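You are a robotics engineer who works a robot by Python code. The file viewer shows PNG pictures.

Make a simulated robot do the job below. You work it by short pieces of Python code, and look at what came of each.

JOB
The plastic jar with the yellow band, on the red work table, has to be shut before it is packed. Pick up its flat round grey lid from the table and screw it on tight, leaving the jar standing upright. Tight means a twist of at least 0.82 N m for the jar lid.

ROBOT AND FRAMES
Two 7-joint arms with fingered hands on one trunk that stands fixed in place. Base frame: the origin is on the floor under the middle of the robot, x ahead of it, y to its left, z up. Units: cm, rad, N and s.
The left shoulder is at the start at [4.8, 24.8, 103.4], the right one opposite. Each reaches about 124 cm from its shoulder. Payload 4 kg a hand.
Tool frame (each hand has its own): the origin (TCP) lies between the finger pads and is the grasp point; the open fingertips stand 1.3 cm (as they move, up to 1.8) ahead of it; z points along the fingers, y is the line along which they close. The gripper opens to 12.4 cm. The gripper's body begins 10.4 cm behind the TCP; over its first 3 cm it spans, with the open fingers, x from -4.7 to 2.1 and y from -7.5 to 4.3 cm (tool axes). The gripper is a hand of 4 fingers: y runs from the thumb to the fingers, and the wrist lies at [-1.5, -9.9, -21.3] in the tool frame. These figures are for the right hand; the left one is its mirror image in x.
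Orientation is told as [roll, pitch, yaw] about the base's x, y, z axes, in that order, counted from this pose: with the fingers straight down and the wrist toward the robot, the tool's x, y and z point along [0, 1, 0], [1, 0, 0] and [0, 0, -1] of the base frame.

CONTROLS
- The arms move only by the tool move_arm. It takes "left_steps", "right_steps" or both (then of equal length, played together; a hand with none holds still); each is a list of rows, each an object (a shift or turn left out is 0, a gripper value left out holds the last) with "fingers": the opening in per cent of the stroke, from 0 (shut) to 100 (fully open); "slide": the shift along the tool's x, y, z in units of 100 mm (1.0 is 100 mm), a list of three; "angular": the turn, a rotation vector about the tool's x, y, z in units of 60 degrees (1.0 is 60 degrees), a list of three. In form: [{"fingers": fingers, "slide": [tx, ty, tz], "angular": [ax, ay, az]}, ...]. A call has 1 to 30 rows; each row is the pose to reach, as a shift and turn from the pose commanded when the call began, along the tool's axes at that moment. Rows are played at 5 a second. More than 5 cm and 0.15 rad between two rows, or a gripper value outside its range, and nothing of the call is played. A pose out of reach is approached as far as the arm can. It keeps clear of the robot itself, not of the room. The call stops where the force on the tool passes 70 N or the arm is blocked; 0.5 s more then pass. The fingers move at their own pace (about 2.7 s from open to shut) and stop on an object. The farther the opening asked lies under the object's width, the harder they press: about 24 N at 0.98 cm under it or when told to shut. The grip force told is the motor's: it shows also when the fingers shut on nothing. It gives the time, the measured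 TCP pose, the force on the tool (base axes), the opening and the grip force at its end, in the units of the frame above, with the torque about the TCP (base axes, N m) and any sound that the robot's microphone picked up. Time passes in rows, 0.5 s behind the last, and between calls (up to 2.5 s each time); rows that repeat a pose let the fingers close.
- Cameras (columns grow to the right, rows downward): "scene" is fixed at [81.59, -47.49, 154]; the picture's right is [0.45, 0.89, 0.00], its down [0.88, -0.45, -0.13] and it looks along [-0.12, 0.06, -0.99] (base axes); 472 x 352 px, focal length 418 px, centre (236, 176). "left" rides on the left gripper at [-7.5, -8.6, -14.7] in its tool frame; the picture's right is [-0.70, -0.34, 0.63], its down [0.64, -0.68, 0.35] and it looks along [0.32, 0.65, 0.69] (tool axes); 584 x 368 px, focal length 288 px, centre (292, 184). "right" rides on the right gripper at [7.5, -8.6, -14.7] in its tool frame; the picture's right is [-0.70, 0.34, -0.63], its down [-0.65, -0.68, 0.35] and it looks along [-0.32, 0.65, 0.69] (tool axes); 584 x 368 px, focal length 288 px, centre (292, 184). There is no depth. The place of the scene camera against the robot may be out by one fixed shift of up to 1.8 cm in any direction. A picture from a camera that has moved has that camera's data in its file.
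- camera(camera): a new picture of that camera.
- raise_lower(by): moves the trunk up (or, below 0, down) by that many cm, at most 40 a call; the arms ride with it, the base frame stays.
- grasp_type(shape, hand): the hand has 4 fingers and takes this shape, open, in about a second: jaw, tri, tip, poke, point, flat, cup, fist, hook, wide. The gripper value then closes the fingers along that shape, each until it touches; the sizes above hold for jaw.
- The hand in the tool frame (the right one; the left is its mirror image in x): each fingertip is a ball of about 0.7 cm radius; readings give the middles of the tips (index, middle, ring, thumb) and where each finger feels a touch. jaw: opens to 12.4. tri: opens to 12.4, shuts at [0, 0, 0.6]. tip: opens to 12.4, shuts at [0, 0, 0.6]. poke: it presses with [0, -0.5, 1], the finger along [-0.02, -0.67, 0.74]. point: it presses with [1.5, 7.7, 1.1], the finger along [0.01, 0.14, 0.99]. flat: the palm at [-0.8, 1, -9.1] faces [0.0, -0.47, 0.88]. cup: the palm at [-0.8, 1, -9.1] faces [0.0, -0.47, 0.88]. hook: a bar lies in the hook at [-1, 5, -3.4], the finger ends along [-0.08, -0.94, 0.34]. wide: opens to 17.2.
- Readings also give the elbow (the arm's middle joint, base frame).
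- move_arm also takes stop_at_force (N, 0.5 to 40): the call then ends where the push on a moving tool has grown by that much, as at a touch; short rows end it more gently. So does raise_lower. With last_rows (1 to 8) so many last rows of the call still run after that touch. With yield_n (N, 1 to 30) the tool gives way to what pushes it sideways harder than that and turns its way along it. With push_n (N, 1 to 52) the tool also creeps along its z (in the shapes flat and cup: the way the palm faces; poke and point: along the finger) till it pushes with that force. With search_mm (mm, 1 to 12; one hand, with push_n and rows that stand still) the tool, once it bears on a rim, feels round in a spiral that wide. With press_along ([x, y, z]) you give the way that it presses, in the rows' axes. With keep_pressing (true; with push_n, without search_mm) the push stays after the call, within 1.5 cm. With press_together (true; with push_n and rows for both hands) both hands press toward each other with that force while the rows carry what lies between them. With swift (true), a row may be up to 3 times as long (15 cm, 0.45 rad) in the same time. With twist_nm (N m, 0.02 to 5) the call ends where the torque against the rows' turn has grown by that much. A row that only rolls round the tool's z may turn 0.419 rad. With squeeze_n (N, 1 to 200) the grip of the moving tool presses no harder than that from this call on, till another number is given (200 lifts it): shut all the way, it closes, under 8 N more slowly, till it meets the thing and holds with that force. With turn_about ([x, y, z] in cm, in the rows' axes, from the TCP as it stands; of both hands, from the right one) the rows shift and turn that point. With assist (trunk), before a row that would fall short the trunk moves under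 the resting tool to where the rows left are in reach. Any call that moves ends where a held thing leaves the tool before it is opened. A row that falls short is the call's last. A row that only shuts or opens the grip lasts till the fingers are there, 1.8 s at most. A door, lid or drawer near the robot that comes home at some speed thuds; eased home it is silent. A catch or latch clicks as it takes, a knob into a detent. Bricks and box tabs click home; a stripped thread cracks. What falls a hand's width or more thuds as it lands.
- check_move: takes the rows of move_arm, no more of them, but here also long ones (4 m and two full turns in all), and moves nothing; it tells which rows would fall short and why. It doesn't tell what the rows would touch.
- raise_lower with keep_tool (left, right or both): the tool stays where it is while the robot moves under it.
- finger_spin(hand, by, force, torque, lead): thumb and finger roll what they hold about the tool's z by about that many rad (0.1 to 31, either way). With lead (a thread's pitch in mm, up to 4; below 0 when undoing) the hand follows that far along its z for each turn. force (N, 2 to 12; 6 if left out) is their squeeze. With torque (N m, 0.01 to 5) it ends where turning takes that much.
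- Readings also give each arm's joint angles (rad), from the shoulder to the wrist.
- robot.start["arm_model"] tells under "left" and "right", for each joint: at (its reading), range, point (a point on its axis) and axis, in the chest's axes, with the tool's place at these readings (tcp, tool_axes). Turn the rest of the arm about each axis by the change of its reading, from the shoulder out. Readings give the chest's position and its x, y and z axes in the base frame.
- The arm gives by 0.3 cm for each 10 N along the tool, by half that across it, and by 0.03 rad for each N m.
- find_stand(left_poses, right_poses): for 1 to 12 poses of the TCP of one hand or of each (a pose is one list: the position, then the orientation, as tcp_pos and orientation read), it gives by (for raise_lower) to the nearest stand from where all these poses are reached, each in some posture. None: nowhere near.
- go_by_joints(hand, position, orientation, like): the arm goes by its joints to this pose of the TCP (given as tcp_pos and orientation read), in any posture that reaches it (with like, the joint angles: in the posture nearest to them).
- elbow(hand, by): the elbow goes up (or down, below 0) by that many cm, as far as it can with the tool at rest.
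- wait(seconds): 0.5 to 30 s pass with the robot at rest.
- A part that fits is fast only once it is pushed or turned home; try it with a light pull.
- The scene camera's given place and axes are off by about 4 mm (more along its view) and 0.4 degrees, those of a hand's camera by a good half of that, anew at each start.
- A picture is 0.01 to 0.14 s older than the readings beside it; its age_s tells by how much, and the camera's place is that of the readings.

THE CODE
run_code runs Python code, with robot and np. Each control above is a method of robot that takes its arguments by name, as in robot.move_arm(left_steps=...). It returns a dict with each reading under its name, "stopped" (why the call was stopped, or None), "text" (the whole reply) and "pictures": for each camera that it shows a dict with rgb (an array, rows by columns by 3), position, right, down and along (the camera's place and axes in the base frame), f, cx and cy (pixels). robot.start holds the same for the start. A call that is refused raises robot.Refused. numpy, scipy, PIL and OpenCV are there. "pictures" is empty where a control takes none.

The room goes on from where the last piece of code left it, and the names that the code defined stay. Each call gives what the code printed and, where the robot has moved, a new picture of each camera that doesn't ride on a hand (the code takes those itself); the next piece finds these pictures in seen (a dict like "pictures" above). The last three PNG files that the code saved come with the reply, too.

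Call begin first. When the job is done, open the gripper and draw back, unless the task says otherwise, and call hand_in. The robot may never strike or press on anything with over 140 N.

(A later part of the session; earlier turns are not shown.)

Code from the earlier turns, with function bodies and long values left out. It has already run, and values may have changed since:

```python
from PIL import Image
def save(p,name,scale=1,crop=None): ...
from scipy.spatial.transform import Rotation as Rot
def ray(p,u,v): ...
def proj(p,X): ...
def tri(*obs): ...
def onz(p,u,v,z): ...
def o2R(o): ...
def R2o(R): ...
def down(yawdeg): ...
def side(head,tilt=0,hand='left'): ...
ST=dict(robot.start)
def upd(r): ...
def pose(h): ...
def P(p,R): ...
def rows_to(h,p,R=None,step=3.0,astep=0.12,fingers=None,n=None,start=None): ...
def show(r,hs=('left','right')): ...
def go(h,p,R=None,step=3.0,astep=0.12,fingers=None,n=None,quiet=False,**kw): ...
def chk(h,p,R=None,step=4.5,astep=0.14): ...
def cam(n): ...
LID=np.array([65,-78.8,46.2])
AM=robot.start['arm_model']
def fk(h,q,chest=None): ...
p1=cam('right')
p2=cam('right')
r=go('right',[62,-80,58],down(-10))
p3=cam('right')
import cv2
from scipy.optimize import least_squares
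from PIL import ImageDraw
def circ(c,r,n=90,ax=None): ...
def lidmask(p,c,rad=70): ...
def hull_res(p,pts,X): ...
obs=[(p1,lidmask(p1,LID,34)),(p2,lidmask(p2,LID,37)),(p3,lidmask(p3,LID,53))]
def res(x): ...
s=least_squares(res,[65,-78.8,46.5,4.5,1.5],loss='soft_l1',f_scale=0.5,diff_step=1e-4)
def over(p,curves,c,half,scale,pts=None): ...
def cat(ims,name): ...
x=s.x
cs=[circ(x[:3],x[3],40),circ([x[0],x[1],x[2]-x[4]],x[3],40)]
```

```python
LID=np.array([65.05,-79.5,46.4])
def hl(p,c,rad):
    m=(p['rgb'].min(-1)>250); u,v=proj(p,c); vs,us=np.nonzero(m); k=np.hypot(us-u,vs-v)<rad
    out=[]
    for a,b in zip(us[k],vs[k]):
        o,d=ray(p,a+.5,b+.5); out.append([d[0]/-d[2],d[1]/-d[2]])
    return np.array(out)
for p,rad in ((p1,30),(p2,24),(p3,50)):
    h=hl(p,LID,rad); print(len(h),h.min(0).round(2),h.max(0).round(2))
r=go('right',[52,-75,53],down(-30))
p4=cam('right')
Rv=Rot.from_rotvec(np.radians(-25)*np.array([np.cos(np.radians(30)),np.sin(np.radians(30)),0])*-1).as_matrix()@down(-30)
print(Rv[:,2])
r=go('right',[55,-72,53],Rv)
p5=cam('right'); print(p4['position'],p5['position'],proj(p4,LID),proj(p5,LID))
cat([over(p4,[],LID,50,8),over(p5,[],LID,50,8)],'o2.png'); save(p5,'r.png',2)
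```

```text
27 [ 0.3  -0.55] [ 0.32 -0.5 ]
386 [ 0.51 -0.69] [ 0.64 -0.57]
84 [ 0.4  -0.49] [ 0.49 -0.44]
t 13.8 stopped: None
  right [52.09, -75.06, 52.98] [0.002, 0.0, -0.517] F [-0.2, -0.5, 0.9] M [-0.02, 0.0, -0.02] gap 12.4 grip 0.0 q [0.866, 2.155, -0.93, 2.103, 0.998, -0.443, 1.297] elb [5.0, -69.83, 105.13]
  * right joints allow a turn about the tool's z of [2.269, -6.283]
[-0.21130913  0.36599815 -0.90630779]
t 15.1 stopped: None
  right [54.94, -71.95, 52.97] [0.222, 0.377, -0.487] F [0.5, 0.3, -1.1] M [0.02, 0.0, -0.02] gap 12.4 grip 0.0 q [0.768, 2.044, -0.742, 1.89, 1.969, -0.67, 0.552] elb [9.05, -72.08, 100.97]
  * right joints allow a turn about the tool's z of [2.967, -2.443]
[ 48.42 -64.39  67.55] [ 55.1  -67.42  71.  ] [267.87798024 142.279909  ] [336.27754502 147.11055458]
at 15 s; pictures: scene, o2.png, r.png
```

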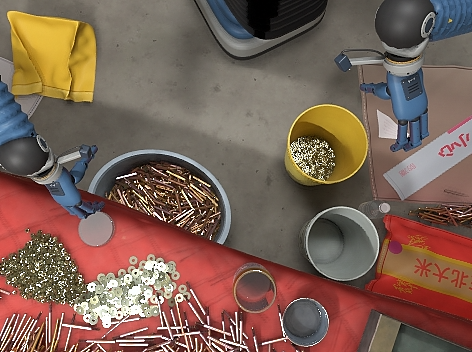

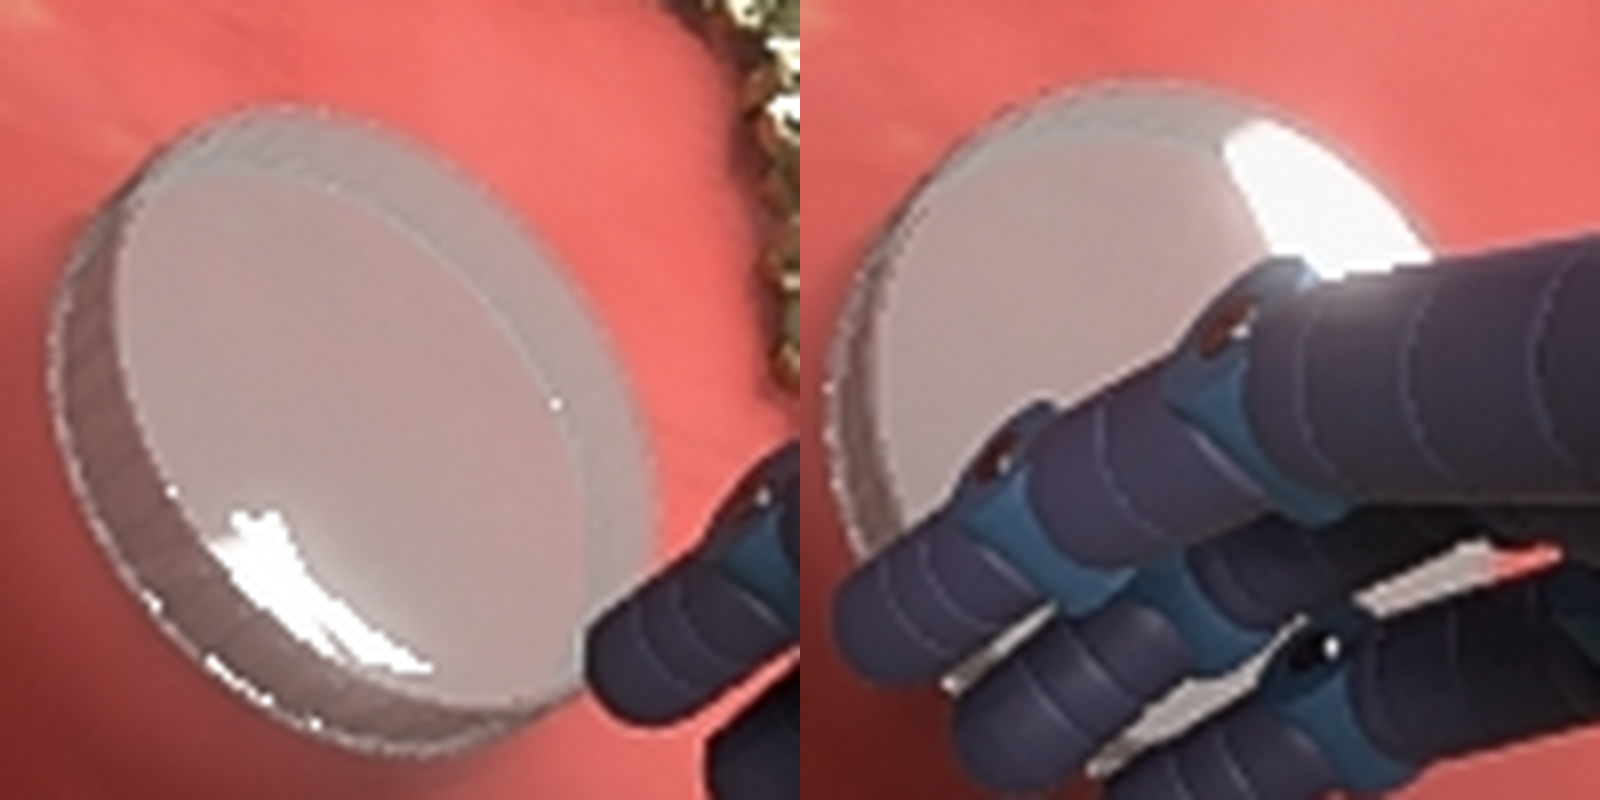

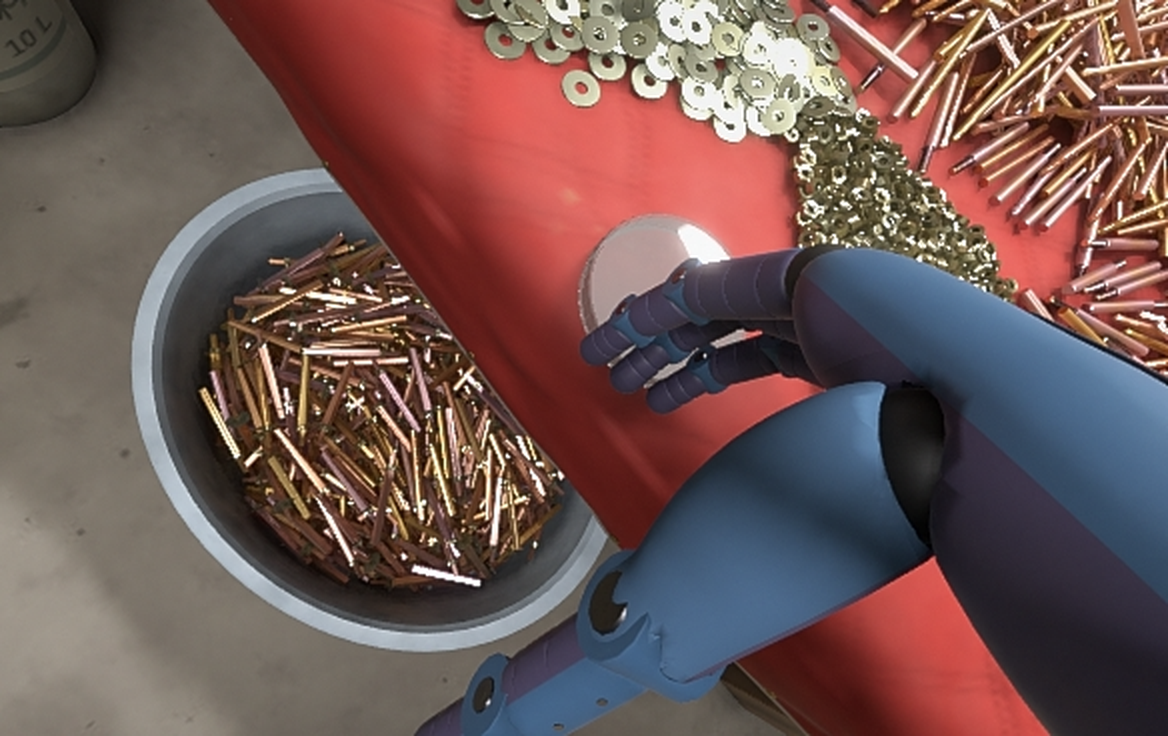

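```python
r=go('right',[60,-68,70],down(-10))
r=go('right',[72,-58,66],down(0))
j1=cam('right')
r=go('right',[84,-54,72],down(0))
j2=cam('right')
r=go('right',[92,-64,72],down(30))
j3=cam('right')
save(j1,'r.png',2);save(j2,'r2.png',2);save(j3,'r3.png',2)
```

```text
t 17.0 stopped: None
  right [60.12, -68.12, 70.09] [-0.001, -0.007, -0.174] F [0.6, 0.3, 0.0] M [0.02, -0.02, 0.02] gap 12.4 grip 0.0 q [0.883, 2.217, -0.585, 2.042, 1.782, -0.56, 0.442] elb [4.21, -67.45, 108.28]
  * right joints allow a turn about the tool's z of [2.967, -2.094]
t 18.6 stopped: None
  right [71.82, -58.04, 66.04] [0.002, 0.005, 0.0] F [-0.2, -0.4, -0.1] M [-0.04, 0.03, -0.01] gap 12.4 grip 0.0 q [0.431, 2.115, -0.119, 1.969, 1.672, -0.571, 0.534] elb [17.6, -69.43, 105.74]
  * right joints allow a turn about the tool's z of [2.967, -3.316]
t 20.2 stopped: None
  right [83.99, -53.92, 72.1] [0.004, 0.003, 0.002] F [0.8, 0.7, 0.4] M [0.0, 0.01, 0.01] gap 12.4 grip 0.0 q [0.099, 2.248, 0.232, 1.719, 1.873, -0.621, 0.456] elb [28.53, -64.82, 108.15]
  * right joints allow a turn about the tool's z of [2.793, -3.142]
t 21.9 stopped: None
  right [91.98, -64.1, 71.99] [0.001, -0.006, 0.52] F [0.0, 1.1, 0.7] M [-0.03, -0.01, 0.01] gap 12.4 grip 0.1 q [-0.332, 2.122, 0.726, 1.21, 2.335, -0.934, -0.634] elb [35.28, -67.61, 96.49]
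  * right joints allow a turn about the tool's z of [3.142, -1.396]
at 22 s; pictures: scene, r.png, r2.png, r3.png
```

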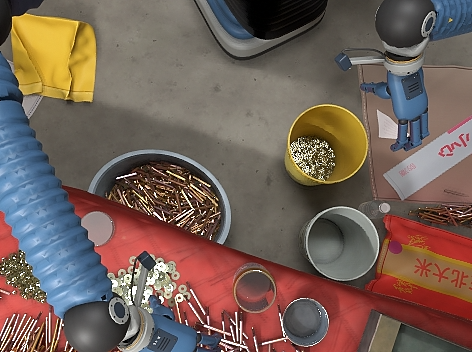

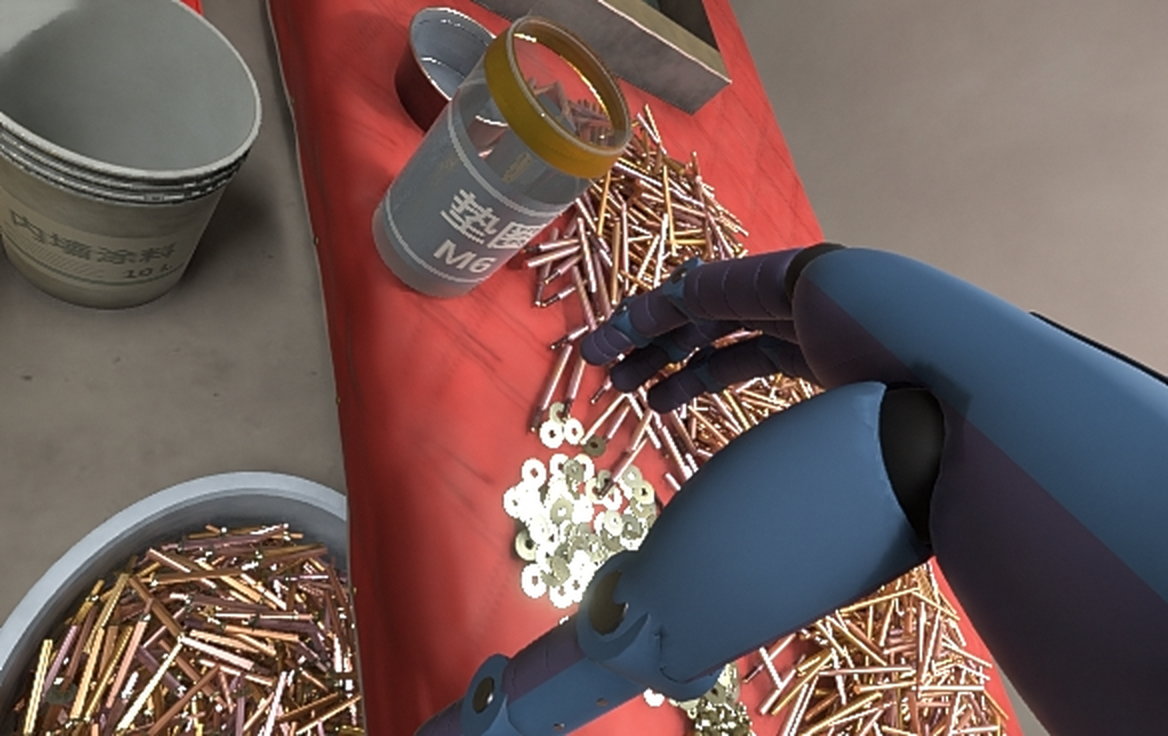

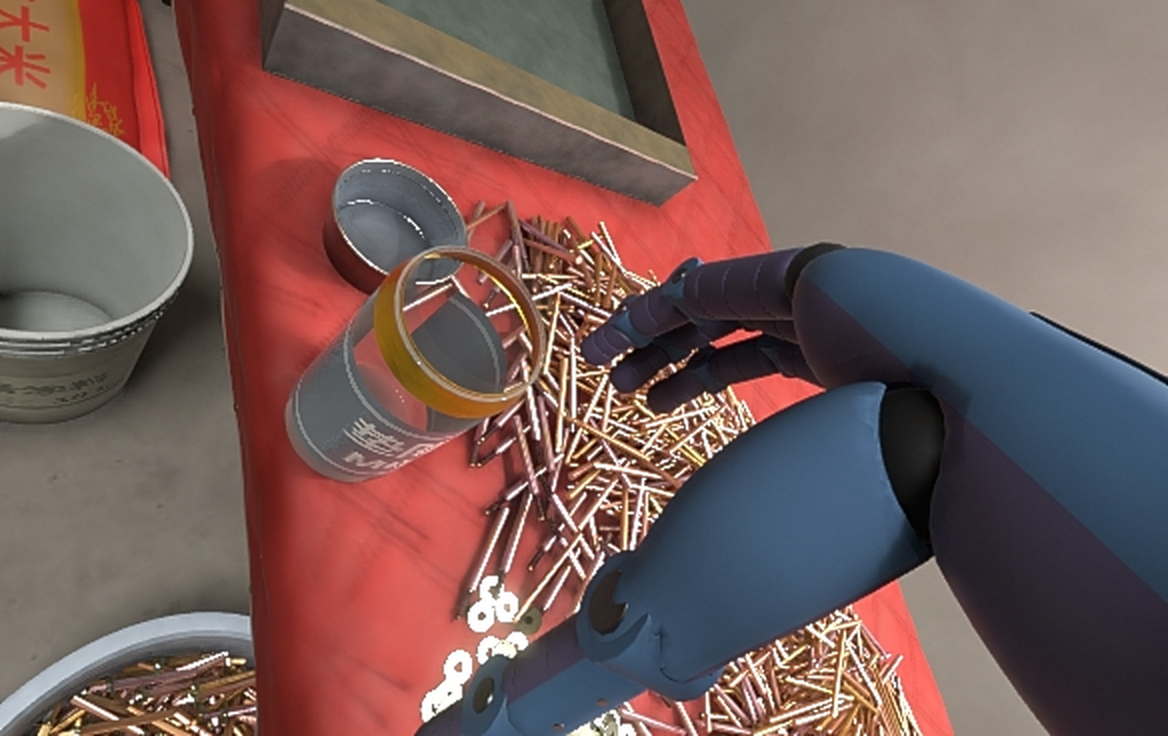

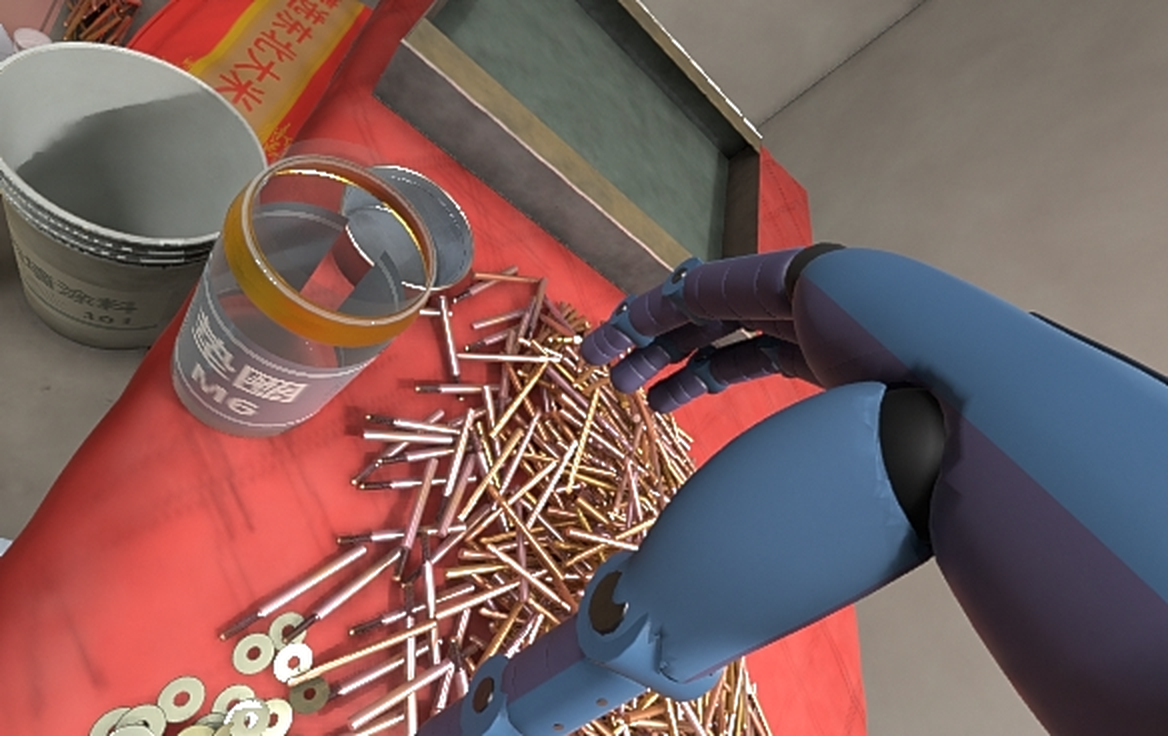

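```python
def grid(p,box,scale,step=10,curves=()):
    x0,y0,x1,y1=box
    im=Image.fromarray(p['rgb']).crop(box).resize(((x1-x0)*scale,(y1-y0)*scale),Image.BICUBIC)
    d=ImageDraw.Draw(im)
    for u in range((x0//step+1)*step,x1,step): d.line([((u-x0)*scale,0),((u-x0)*scale,8)],fill='white'); d.text(((u-x0)*scale+2,8),str(u),fill='white')
    for v in range((y0//step+1)*step,y1,step): d.line([(0,(v-y0)*scale),(8,(v-y0)*scale)],fill='white'); d.text((10,(v-y0)*scale-4),str(v),fill='white')
    cols=['lime','cyan','blue','magenta','white']
    for k,X in enumerate(curves):
        for q in proj(p,X): 
            a=(q-[x0,y0])*scale; d.ellipse([a[0]-1.5,a[1]-1.5,a[0]+1.5,a[1]+1.5],fill=cols[k%5])
    return im
grid(j1,(225,0,325,100),10).save('a.png');grid(j2,(180,115,280,215),10).save('b.png');grid(j3,(105,65,225,185),8).save('c.png')
```

```text
at 22 s; pictures: a.png, b.png, c.png
```

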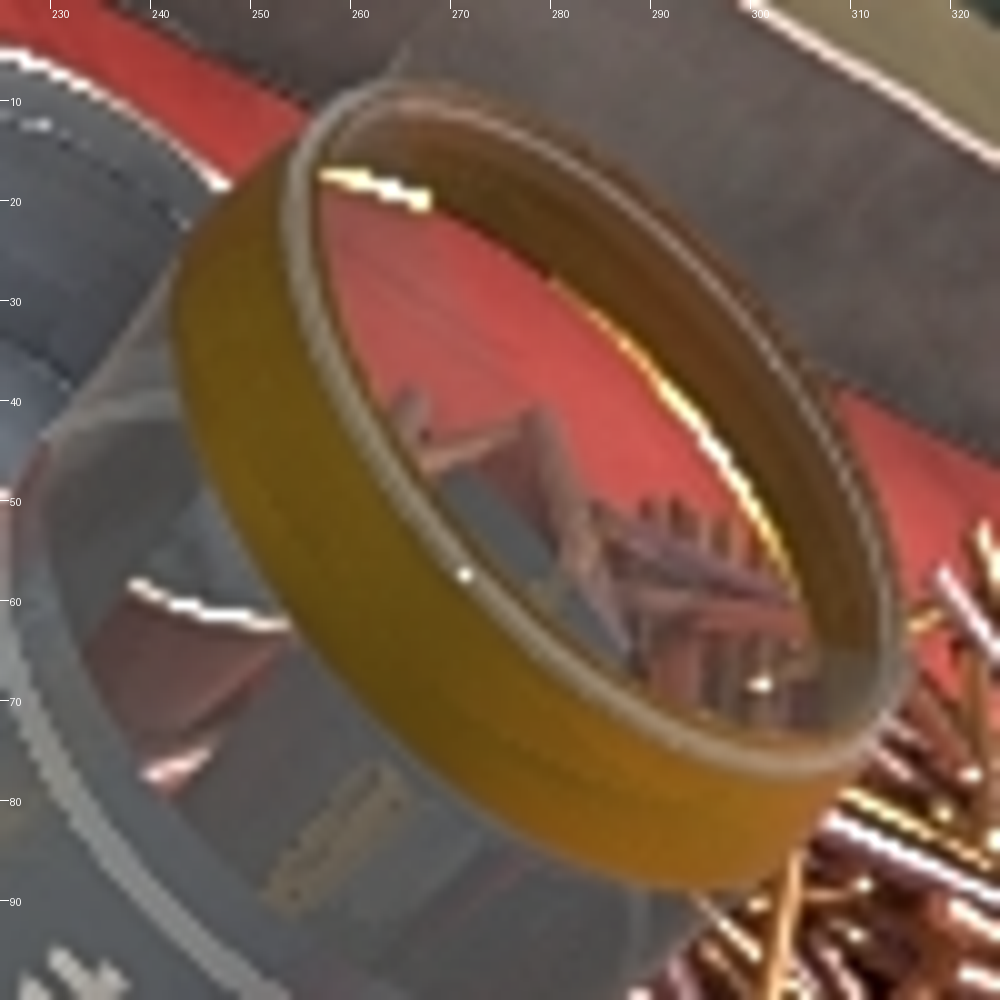

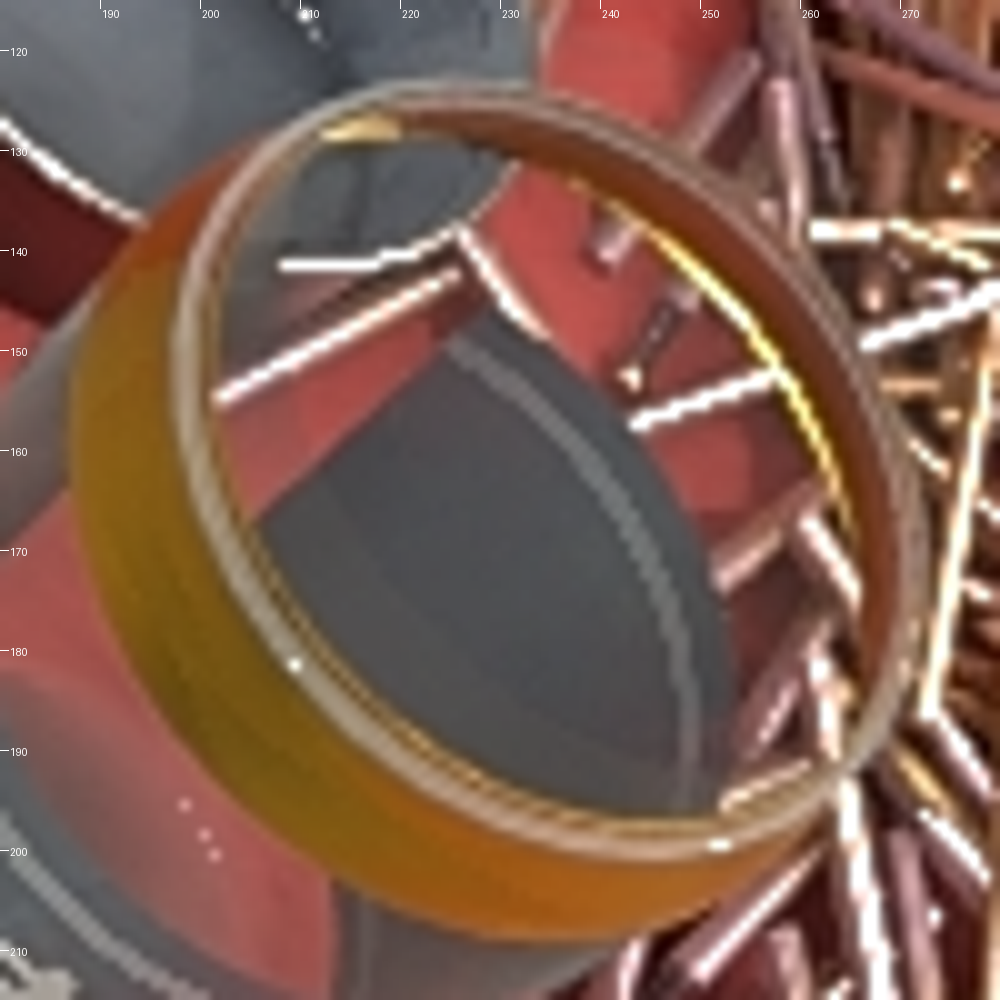

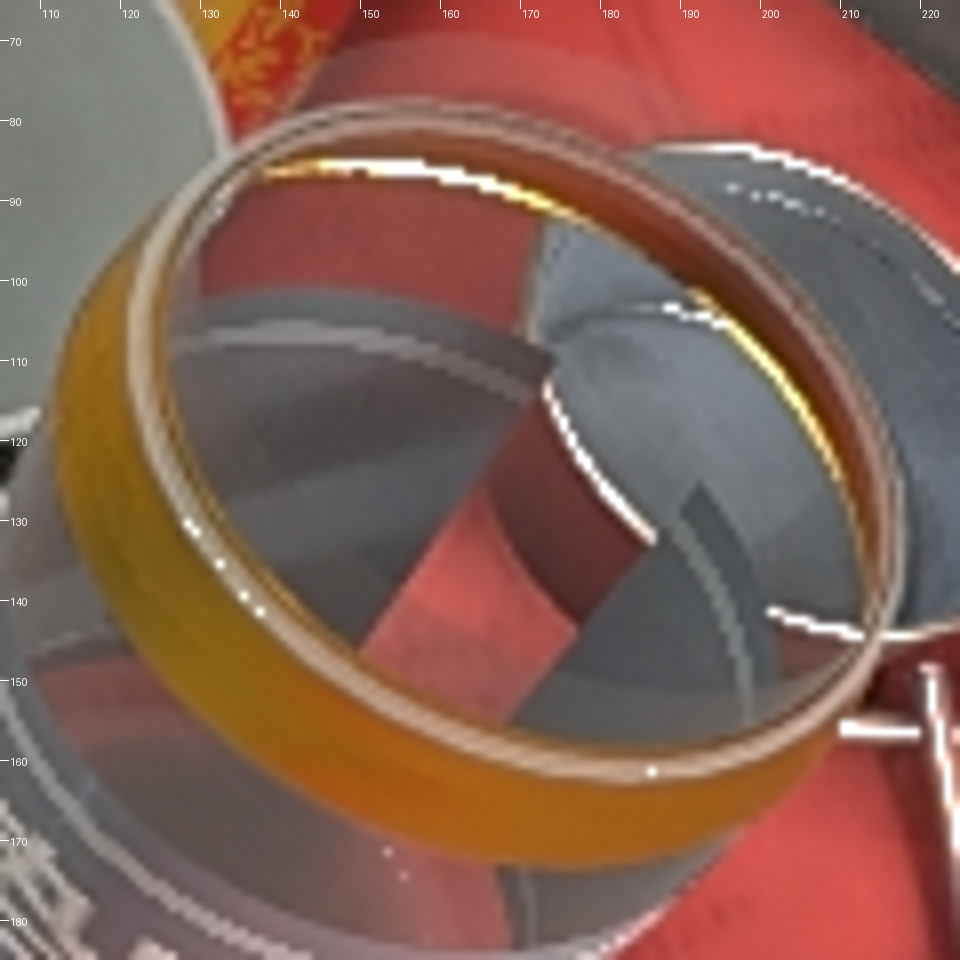

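```python
def px(pts,o,s): return np.array(pts,float)/s+o
a1=px([(283,200),(290,290),(335,410),(400,520),(480,610),(600,710),(700,760),(780,775),(860,750),(905,670),(895,540),(840,400),(740,260),(620,160),(520,105),(410,80),(330,110)],(225,0),10)
a2=px([(170,350),(180,470),(225,590),(300,690),(400,780),(520,840),(650,862),(780,830),(880,745),(925,600),(905,440),(835,300),(720,170),(600,110),(460,80),(330,100),(240,160),(185,260)],(180,115),10)
a3=px([(127,330),(150,470),(210,570),(300,660),(420,735),(560,778),(680,780),(800,735),(875,660),(905,560),(885,420),(810,300),(700,195),(570,125),(420,97),(290,118),(200,175),(145,250)],(105,65),8)
def fitc(obs,x0):
    f=lambda x: np.concatenate([hull_res(p,c,circ(x[:3],x[3],180)) for p,c in obs])
    s=least_squares(f,x0,diff_step=1e-4); return s.x,np.std(s.fun)
x,e=fitc([(j1,a1),(j2,a2),(j3,a3)],[94.7,-49.9,62.3,4.4]);print(x,e)
for o in [(j1,a1),(j2,a2),(j3,a3)]:
    f=lambda y: hull_res(o[0],o[1],circ(y,x[3],180)); print(least_squares(f,x[:3],diff_step=1e-4).x)
J=x[:3].copy(); rj=x[3]
cs=[circ(J,rj,50),circ(J-[0,0,2],rj+0.15,50),circ([J[0],J[1],44.8],4.7,50)]
cat([grid(j1,(175,0,325,160),5,curves=cs),grid(j2,(130,100,290,260),5,curves=cs)],'a.png');grid(j3,(70,60,240,230),6,curves=cs).save('c.png')
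```

```text
[ 94.64975101 -50.35420278  63.40933498   4.40724966] 1.3321454838001114
[ 94.38722512 -50.29316809  63.75098286]
[ 94.74385409 -50.25336389  63.16431607]
[ 94.69216397 -50.4196866   63.21512563]
at 22 s; pictures: a.png, c.png
```

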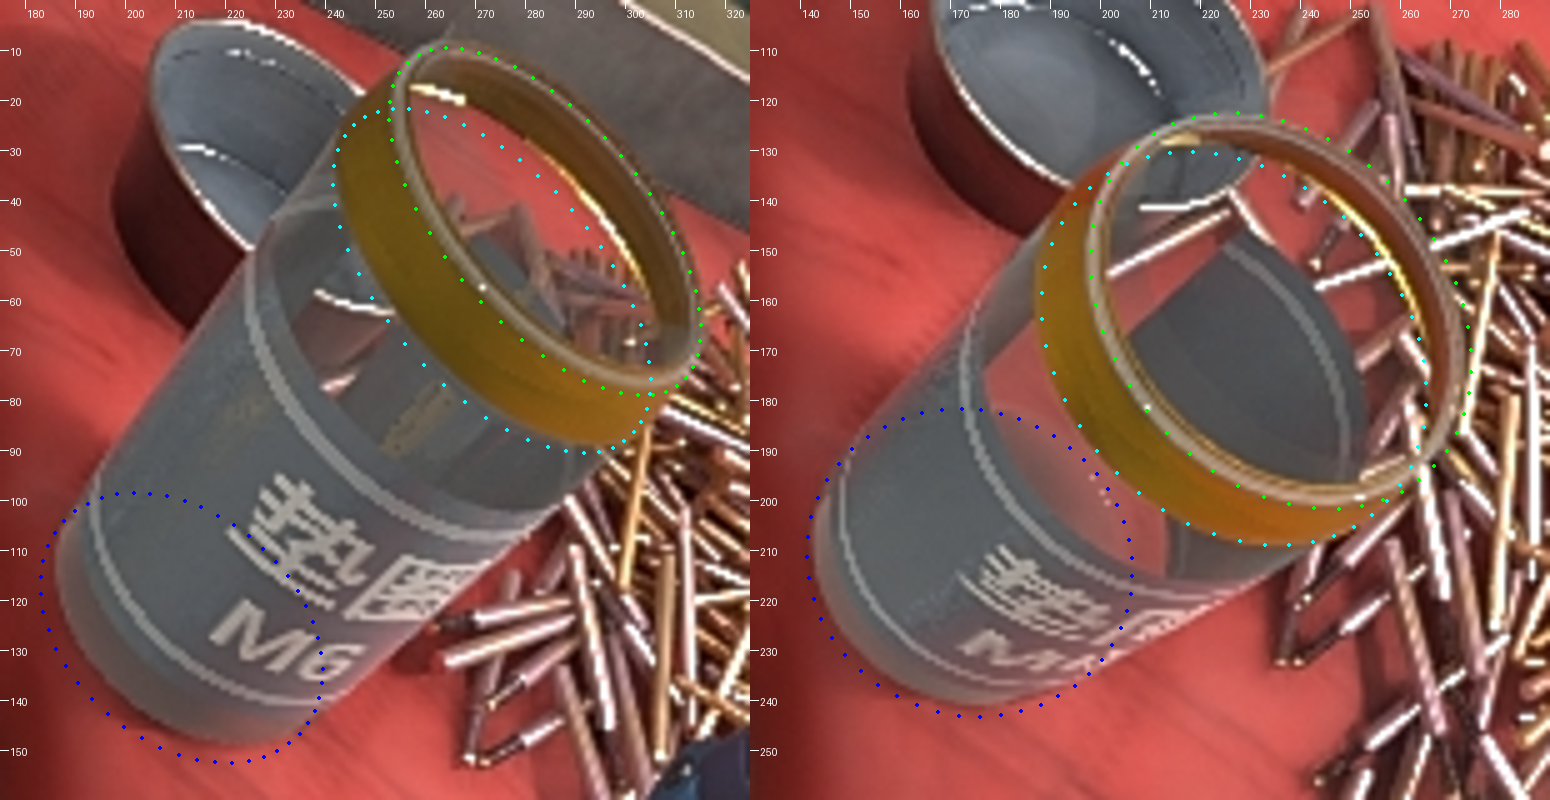

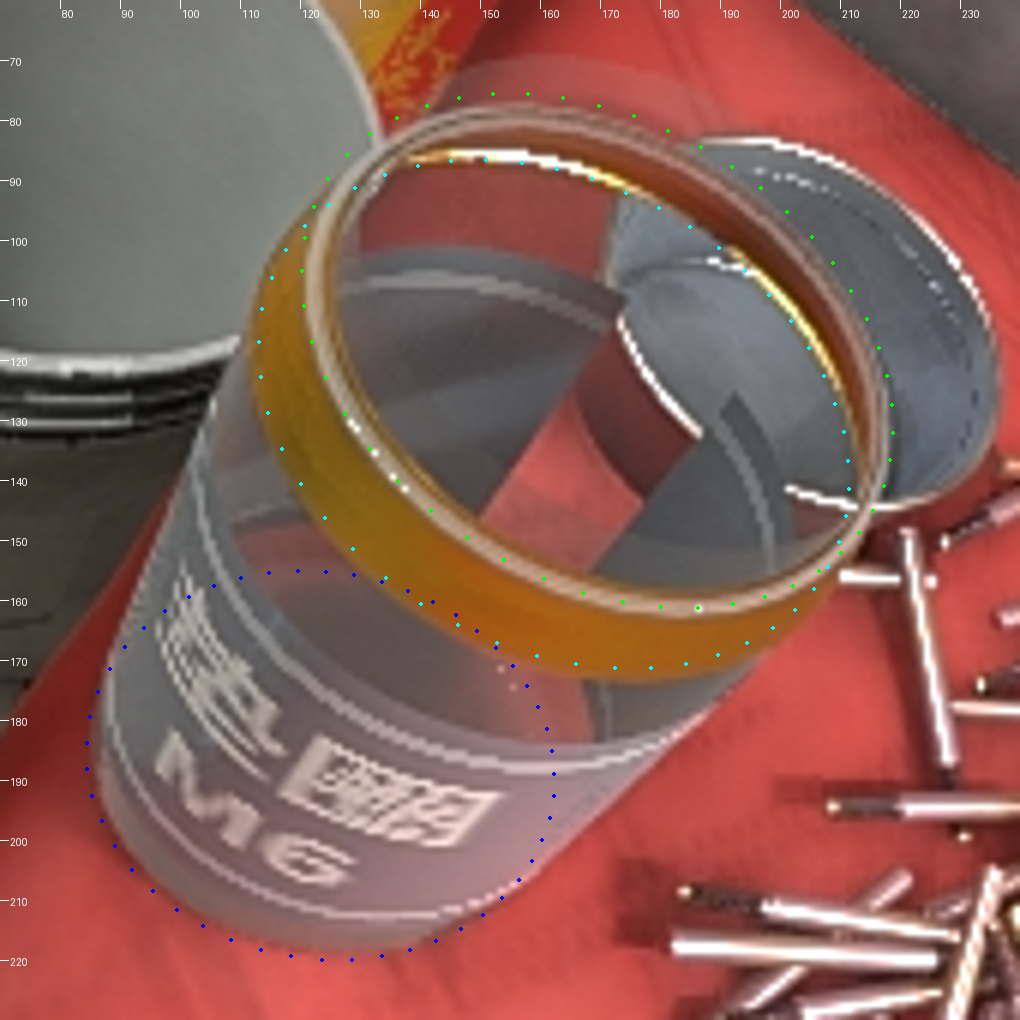

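```python
def enh(p,box,scale,lo=40,hi=150,ch=None):
    q=dict(p); a=p['rgb'].astype(float)
    if ch is not None: a=np.repeat(a[...,ch:ch+1],3,-1)
    q['rgb']=np.clip((a-lo)/(hi-lo)*255,0,255).astype(np.uint8); return grid(q,box,scale)
cat([enh(j1,(240,0,340,90),8,50,130,1),enh(j3,(115,55,235,175),7,50,150,1)],'a.png')
enh(j2,(190,105,295,210),9,40,160,2).save('b.png')
```

```text
at 22 s; pictures: a.png, b.png
```

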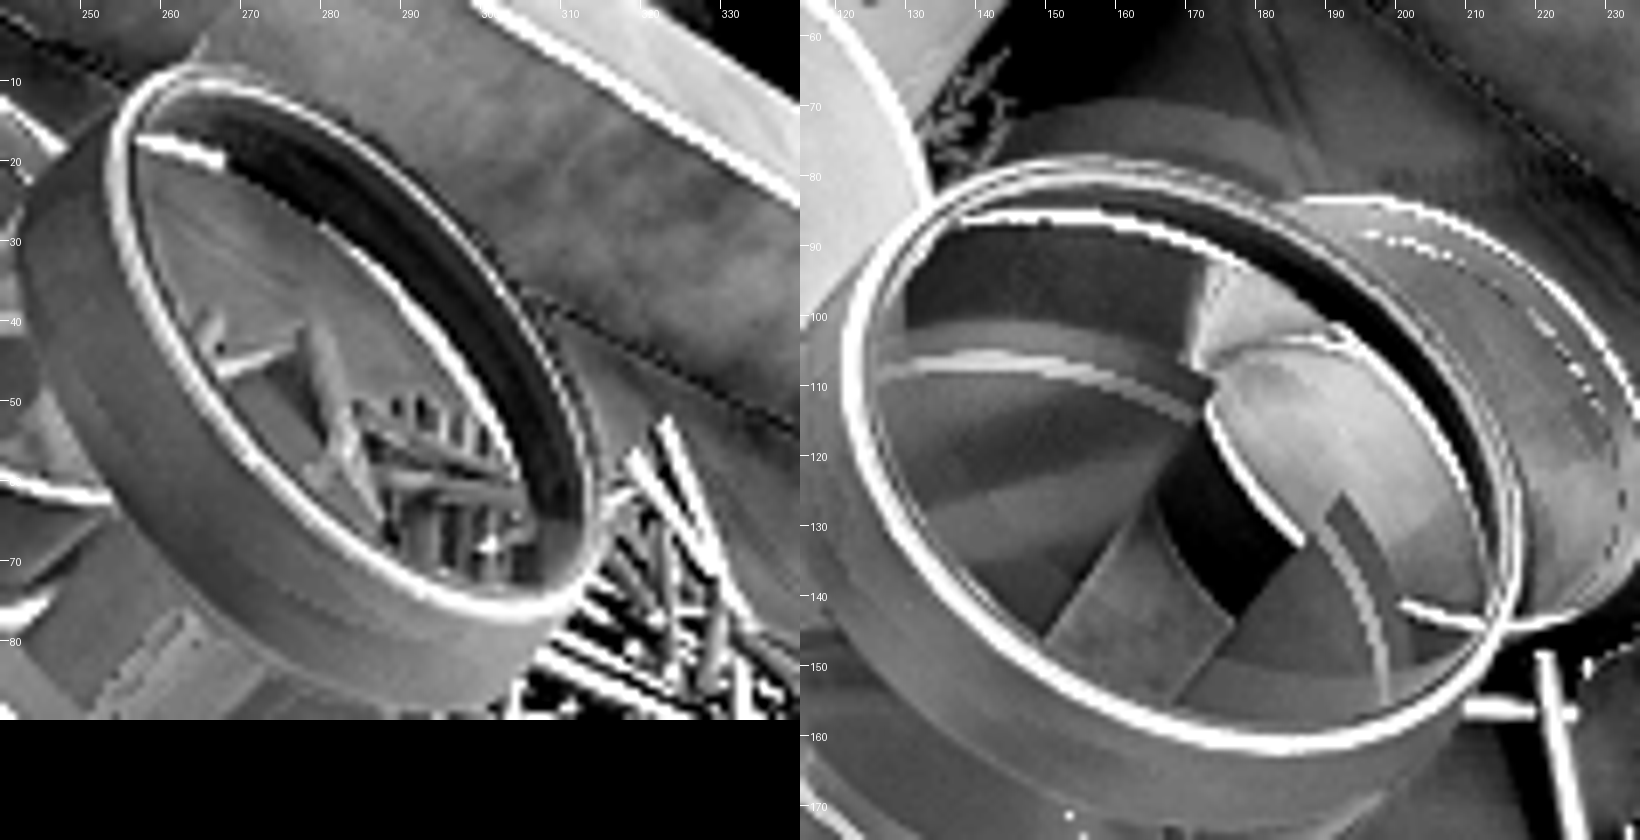

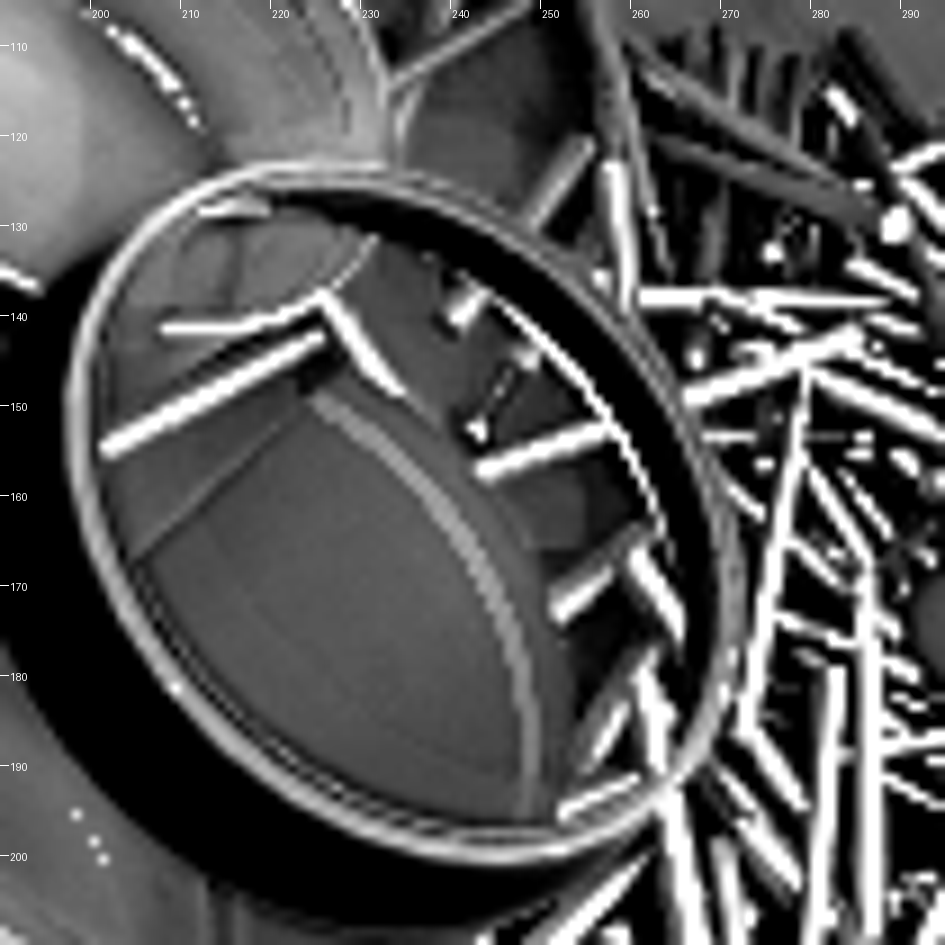

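```python
def topview(p,c,half,z,res=20):
    xs=np.linspace(half,-half,int(2*half*res)); X,Y=np.meshgrid(c[0]+xs,c[1]+xs,indexing='ij')
    uv=proj(p,np.stack([X,Y,np.full_like(X,z)],-1).reshape(-1,3)).reshape(X.shape+(2,)).astype(np.float32)-0.5
    im=Image.fromarray(cv2.remap(p['rgb'],uv[...,0],uv[...,1],cv2.INTER_CUBIC)); d=ImageDraw.Draw(im); m=half*res
    for r_ in (5,7.5,10): d.ellipse([m-r_*res,m-r_*res,m+r_*res,m+r_*res],outline='lime')
    return im
topview(p1,LID,16,44.8).save('a.png')
r=go('right',[75,-72,68],down(0))
r=go('right',[LID[0],LID[1],56],down(0))
def hold(h,fingers=None,n=3,**kw):
    row={'slide':[0,0,0]}
    if fingers is not None: row['fingers']=fingers
    return upd(robot.move_arm(**{h+'_steps':[dict(row) for _ in range(n)]},**kw))
for f in (70,78,86):
    r=hold('right',f,4); print(f,r['right_finger_gap'],r['right_fingertips'])
for y in (20,45): chk('right',[LID[0],LID[1],46],down(y))
```

```text
t 23.7 stopped: None
  right [75.38, -71.89, 68.07] [-0.006, -0.004, 0.003] F [0.5, 0.5, 0.2] M [0.01, -0.03, -0.01] gap 12.4 grip 0.0 q [0.38, 1.768, 0.185, 1.667, 1.658, -0.925, 0.162] elb [16.33, -75.66, 89.35]
  * right joints allow a turn about the tool's z of [3.316, -2.967]
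t 25.4 stopped: None
  right [64.66, -79.61, 56.08] [0.003, 0.001, 0.001] F [-0.7, 0.4, -0.2] M [0.01, -0.04, 0.0] gap 12.4 grip 0.1 q [0.305, 1.168, 0.616, 1.728, 1.264, -1.316, -0.086] elb [9.84, -73.51, 60.86]
  * right joints allow a turn about the tool's z of [1.92, -1.92]
70 8.61 [[0.79, 5.08, 0.5], [-0.91, 4.98, 0.51], [-2.54, 5.15, -0.05], [-0.1, -5.17, 0.43]]
78 9.59 [[0.83, 5.52, 0.51], [-0.86, 5.49, 0.54], [-2.49, 5.64, 0.0], [0.04, -5.58, 0.37]]
86 10.55 [[0.79, 5.99, 0.49], [-0.91, 6.06, 0.46], [-2.5, 6.12, 0.01], [-0.03, -6.08, 0.42]]
every row is in reach
right fingertips at the last pose, as now bent (base frame): [[70.5, -76.8, 45.3], [71.1, -78.4, 45.3], [71.7, -79.9, 45.8], [59.4, -81.6, 45.4]]
every row is in reach
right fingertips at the last pose, as now bent (base frame): [[68.8, -74.8, 45.3], [70.0, -76.0, 45.3], [71.2, -77.0, 45.8], [60.8, -83.9, 45.4]]
at 30 s; pictures: scene, a.png
```

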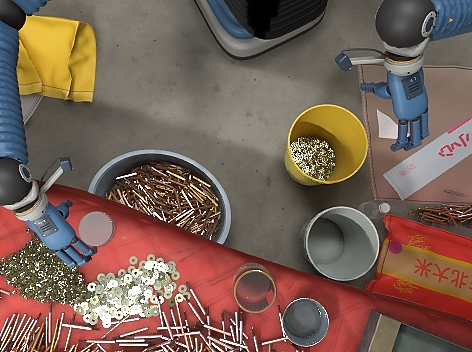

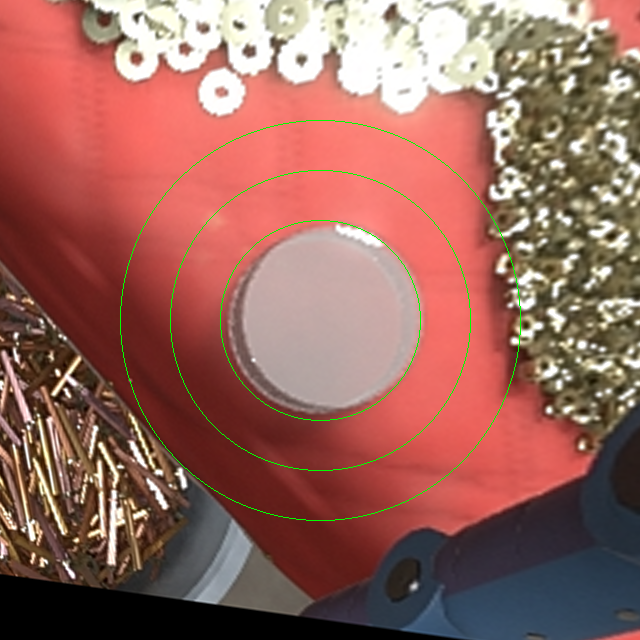

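```python
r=upd(robot.elbow(hand='right',by=30)); show(r,('right',))
def settle(t=0.5): return upd(robot.wait(seconds=t))
settle()
r=go('right',[LID[0],LID[1],49.5],down(0),step=2); r=settle(); show(r,('right',))
p6=cam('right')
def tips(h):
    p,R=pose(h); return p+np.array(ST[h+'_fingertips'])@R.T
cs=[circ(LID,4.45,50),circ(LID-[0,0,1.65],4.45,50),tips('right')]
grid(p6,(150,120,370,368),4,curves=cs).save('a.png')
```

```text
t 34.9 stopped: None
  right [64.78, -79.62, 56.34] [0.003, -0.001, 0.002] F [0.4, -0.4, 0.6] M [0.02, 0.07, 0.03] gap 10.58 grip 0.0 q [-1.018, 1.412, 1.51, 1.723, 1.566, -0.887, -0.012] elb [6.37, -76.96, 79.65]
  * right hand out of reach, approached as far as the arm can row 1
t 38.5 stopped: None
  right [65.22, -79.71, 49.5] [0.0, -0.001, 0.001] F [-0.2, -0.2, -0.2] M [-0.04, 0.0, 0.01] gap 10.58 grip 0.0 q [-0.824, 1.426, 1.227, 1.702, 1.522, -0.794, -0.009] elb [7.37, -76.94, 77.96]
  * right joints allow a turn about the tool's z of [2.967, -2.967]
t 39.0 stopped: None
  right [65.21, -79.71, 49.51] [0.0, -0.001, 0.001] F [-0.3, 1.0, -0.2] M [0.0, 0.01, -0.04] gap 10.58 grip 0.2 q [-0.824, 1.426, 1.227, 1.702, 1.522, -0.794, -0.009] elb [7.37, -76.94, 77.96]
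  * left_mean force [-0.17, -0.08, 0.33]
  * right_mean force [0.19, 0.01, -0.05]
at 39 s; pictures: scene, a.png
```

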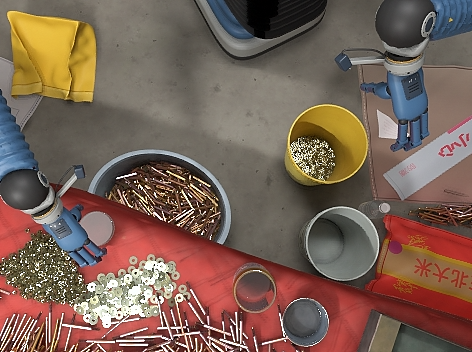

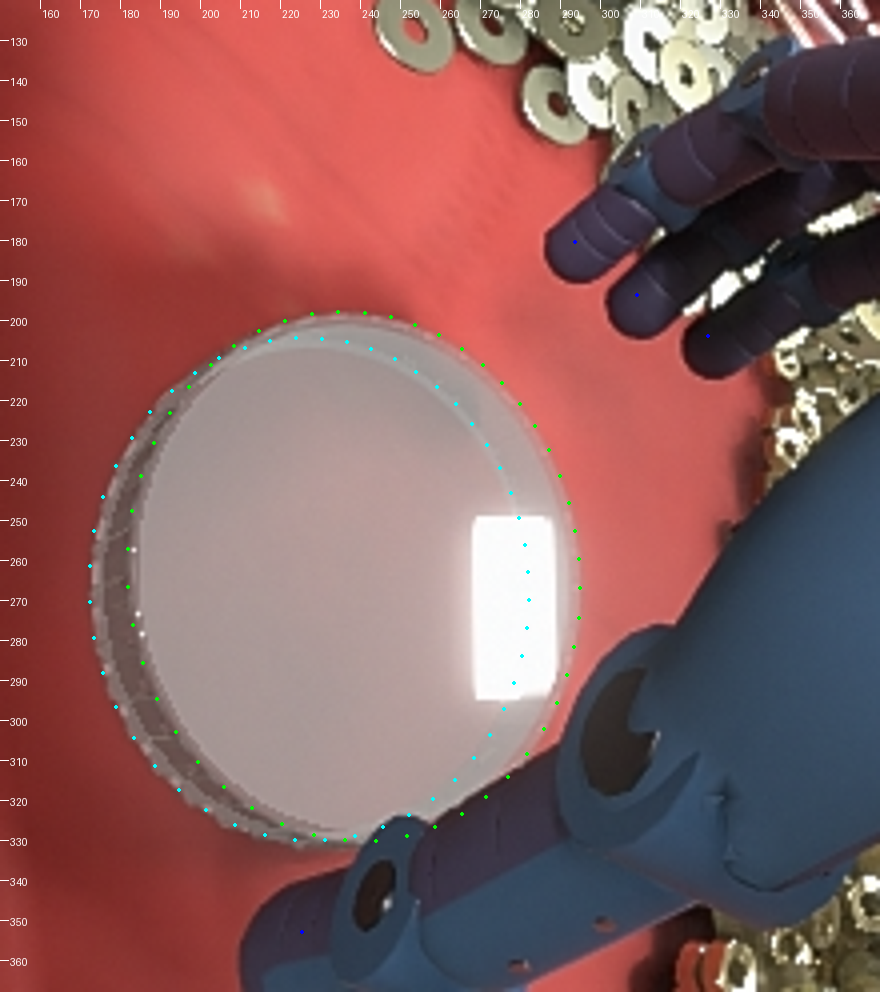

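```python
r=go('right',[65.05,-79.55,47.6],down(0),step=1); settle()
r=go('right',[65.05,-79.55,45.0],down(0),step=0.15,stop_at_force=2.5); print(r['text'])
r=settle(); show(r,('right',)); print(tips('right').round(2))
p7=cam('right')
cs=[circ(LID,4.45,50),circ(LID-[0,0,1.65],4.45,50),tips('right')]
grid(p7,(150,120,370,368),4,curves=cs).save('a.png')
```

```text
t 40.6 stopped: None
  right [65.09, -79.46, 47.39] [0.0, -0.001, 0.001] F [0.5, 0.6, -0.6] M [0.03, 0.04, 0.01] gap 10.58 grip 0.1 q [-0.833, 1.429, 1.194, 1.702, 1.515, -0.752, -0.002] elb [7.27, -76.69, 77.55]
  * right joints allow a turn about the tool's z of [2.967, -2.967]
t 43.7 stopped: stopped in row 11 (right hand): the force on the tool changed by as much as was asked; the commanded pose now lies on the row's line, as far along as the tool got
  right [64.99, -79.4, 46.3] [0.0, -0.003, 0.001] F [-1.2, 0.4, -0.1] M [0.06, -0.05, -0.03] gap 10.58 grip 0.0 q [-0.833, 1.431, 1.171, 1.696, 1.513, -0.726, -0.003] elb [7.53, -76.68, 77.87]
  * right_touch [None, [-1.16, 6.14, 1.24], None, None]
  * right joints allow a turn about the tool's z of [2.967, -2.967]
  * stopped in row 11 (right hand) the force on the tool changed by as much as was asked; the commanded pose now lies on the row's line, as far along as the tool got
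clock: 43.7
left_tcp_pos: [74.72, -11.06, 70.06]
left_orientation: [0.002, 0.003, 0.001]
left_wrist_force: [-1.0, -0.4, -0.5]
left_moment: [0.0, -0.02, -0.03]
left_finger_gap: 12.37
left_gripper_force: 0.0
left_shape: jaw
left_fingertips: [[-0.83, 6.9, 0.49], [0.9, 6.89, 0.43], [2.54, 6.98, 0.0], [0.04, -6.89, 0.13]]
left_joint angles: [1.812, 0.195, -1.005, 1.897, 0.7, -2.011, 1.216]
left_elbow: [61.28, 32.14, 67.13]
right_tcp_pos: [64.99, -79.4, 46.3]
right_orientation: [0.0, -0.003, 0.001]
right_wrist_force: [-1.2, 0.4, -0.1]
right_moment: [0.06, -0.05, -0.03]
right_finger_gap: 10.58
right_gripper_force: 0.0
right_shape: jaw
right_fingertips: [[0.79, 5.99, 0.49], [-0.91, 6.06, 0.46], [-2.5, 6.12, 0.01], [-0.03, -6.08, 0.42]]
right_touch: [-, [-1.16, 6.14, 1.24], -, -]
right_joint angles: [-0.833, 1.431, 1.171, 1.696, 1.513, -0.726, -0.003]
right_elbow: [7.53, -76.68, 77.87]
right joints allow a turn about the tool's z of: [2.967, -2.967]
trunk travel left (down, up): [-0.3, 47.4]
chest position: [8.07, -0.35, 81.76]
chest axes: [[0.859, 0.0024, -0.5119], [0.0, 1.0, 0.0047], [0.5119, -0.0041, 0.859]]
stopped in row 11 (right hand): the force on the tool changed by as much as was asked; the commanded pose now lies on the row's line, as far along as the tool got
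t 44.2 stopped: None
  right [65.0, -79.43, 46.31] [0.0, -0.003, 0.001] F [-1.0, -0.4, 1.1] M [-0.01, -0.09, -0.01] gap 10.66 grip 0.1 q [-0.833, 1.431, 1.171, 1.696, 1.513, -0.728, -0.003] elb [7.53, -76.68, 77.87]
  * left_mean force [0.08, -0.36, 0.19]
  * right_mean force [-0.4, 0.14, 1.61]
  * right_touch [None, [-1.04, 6.1, 1.3], None, None]
[[ 70.99 -78.63  45.84]
 [ 71.06 -80.33  45.87]
 [ 71.12 -81.92  46.32]
 [ 58.92 -79.47  45.87]]
at 44 s; pictures: scene, a.png
```

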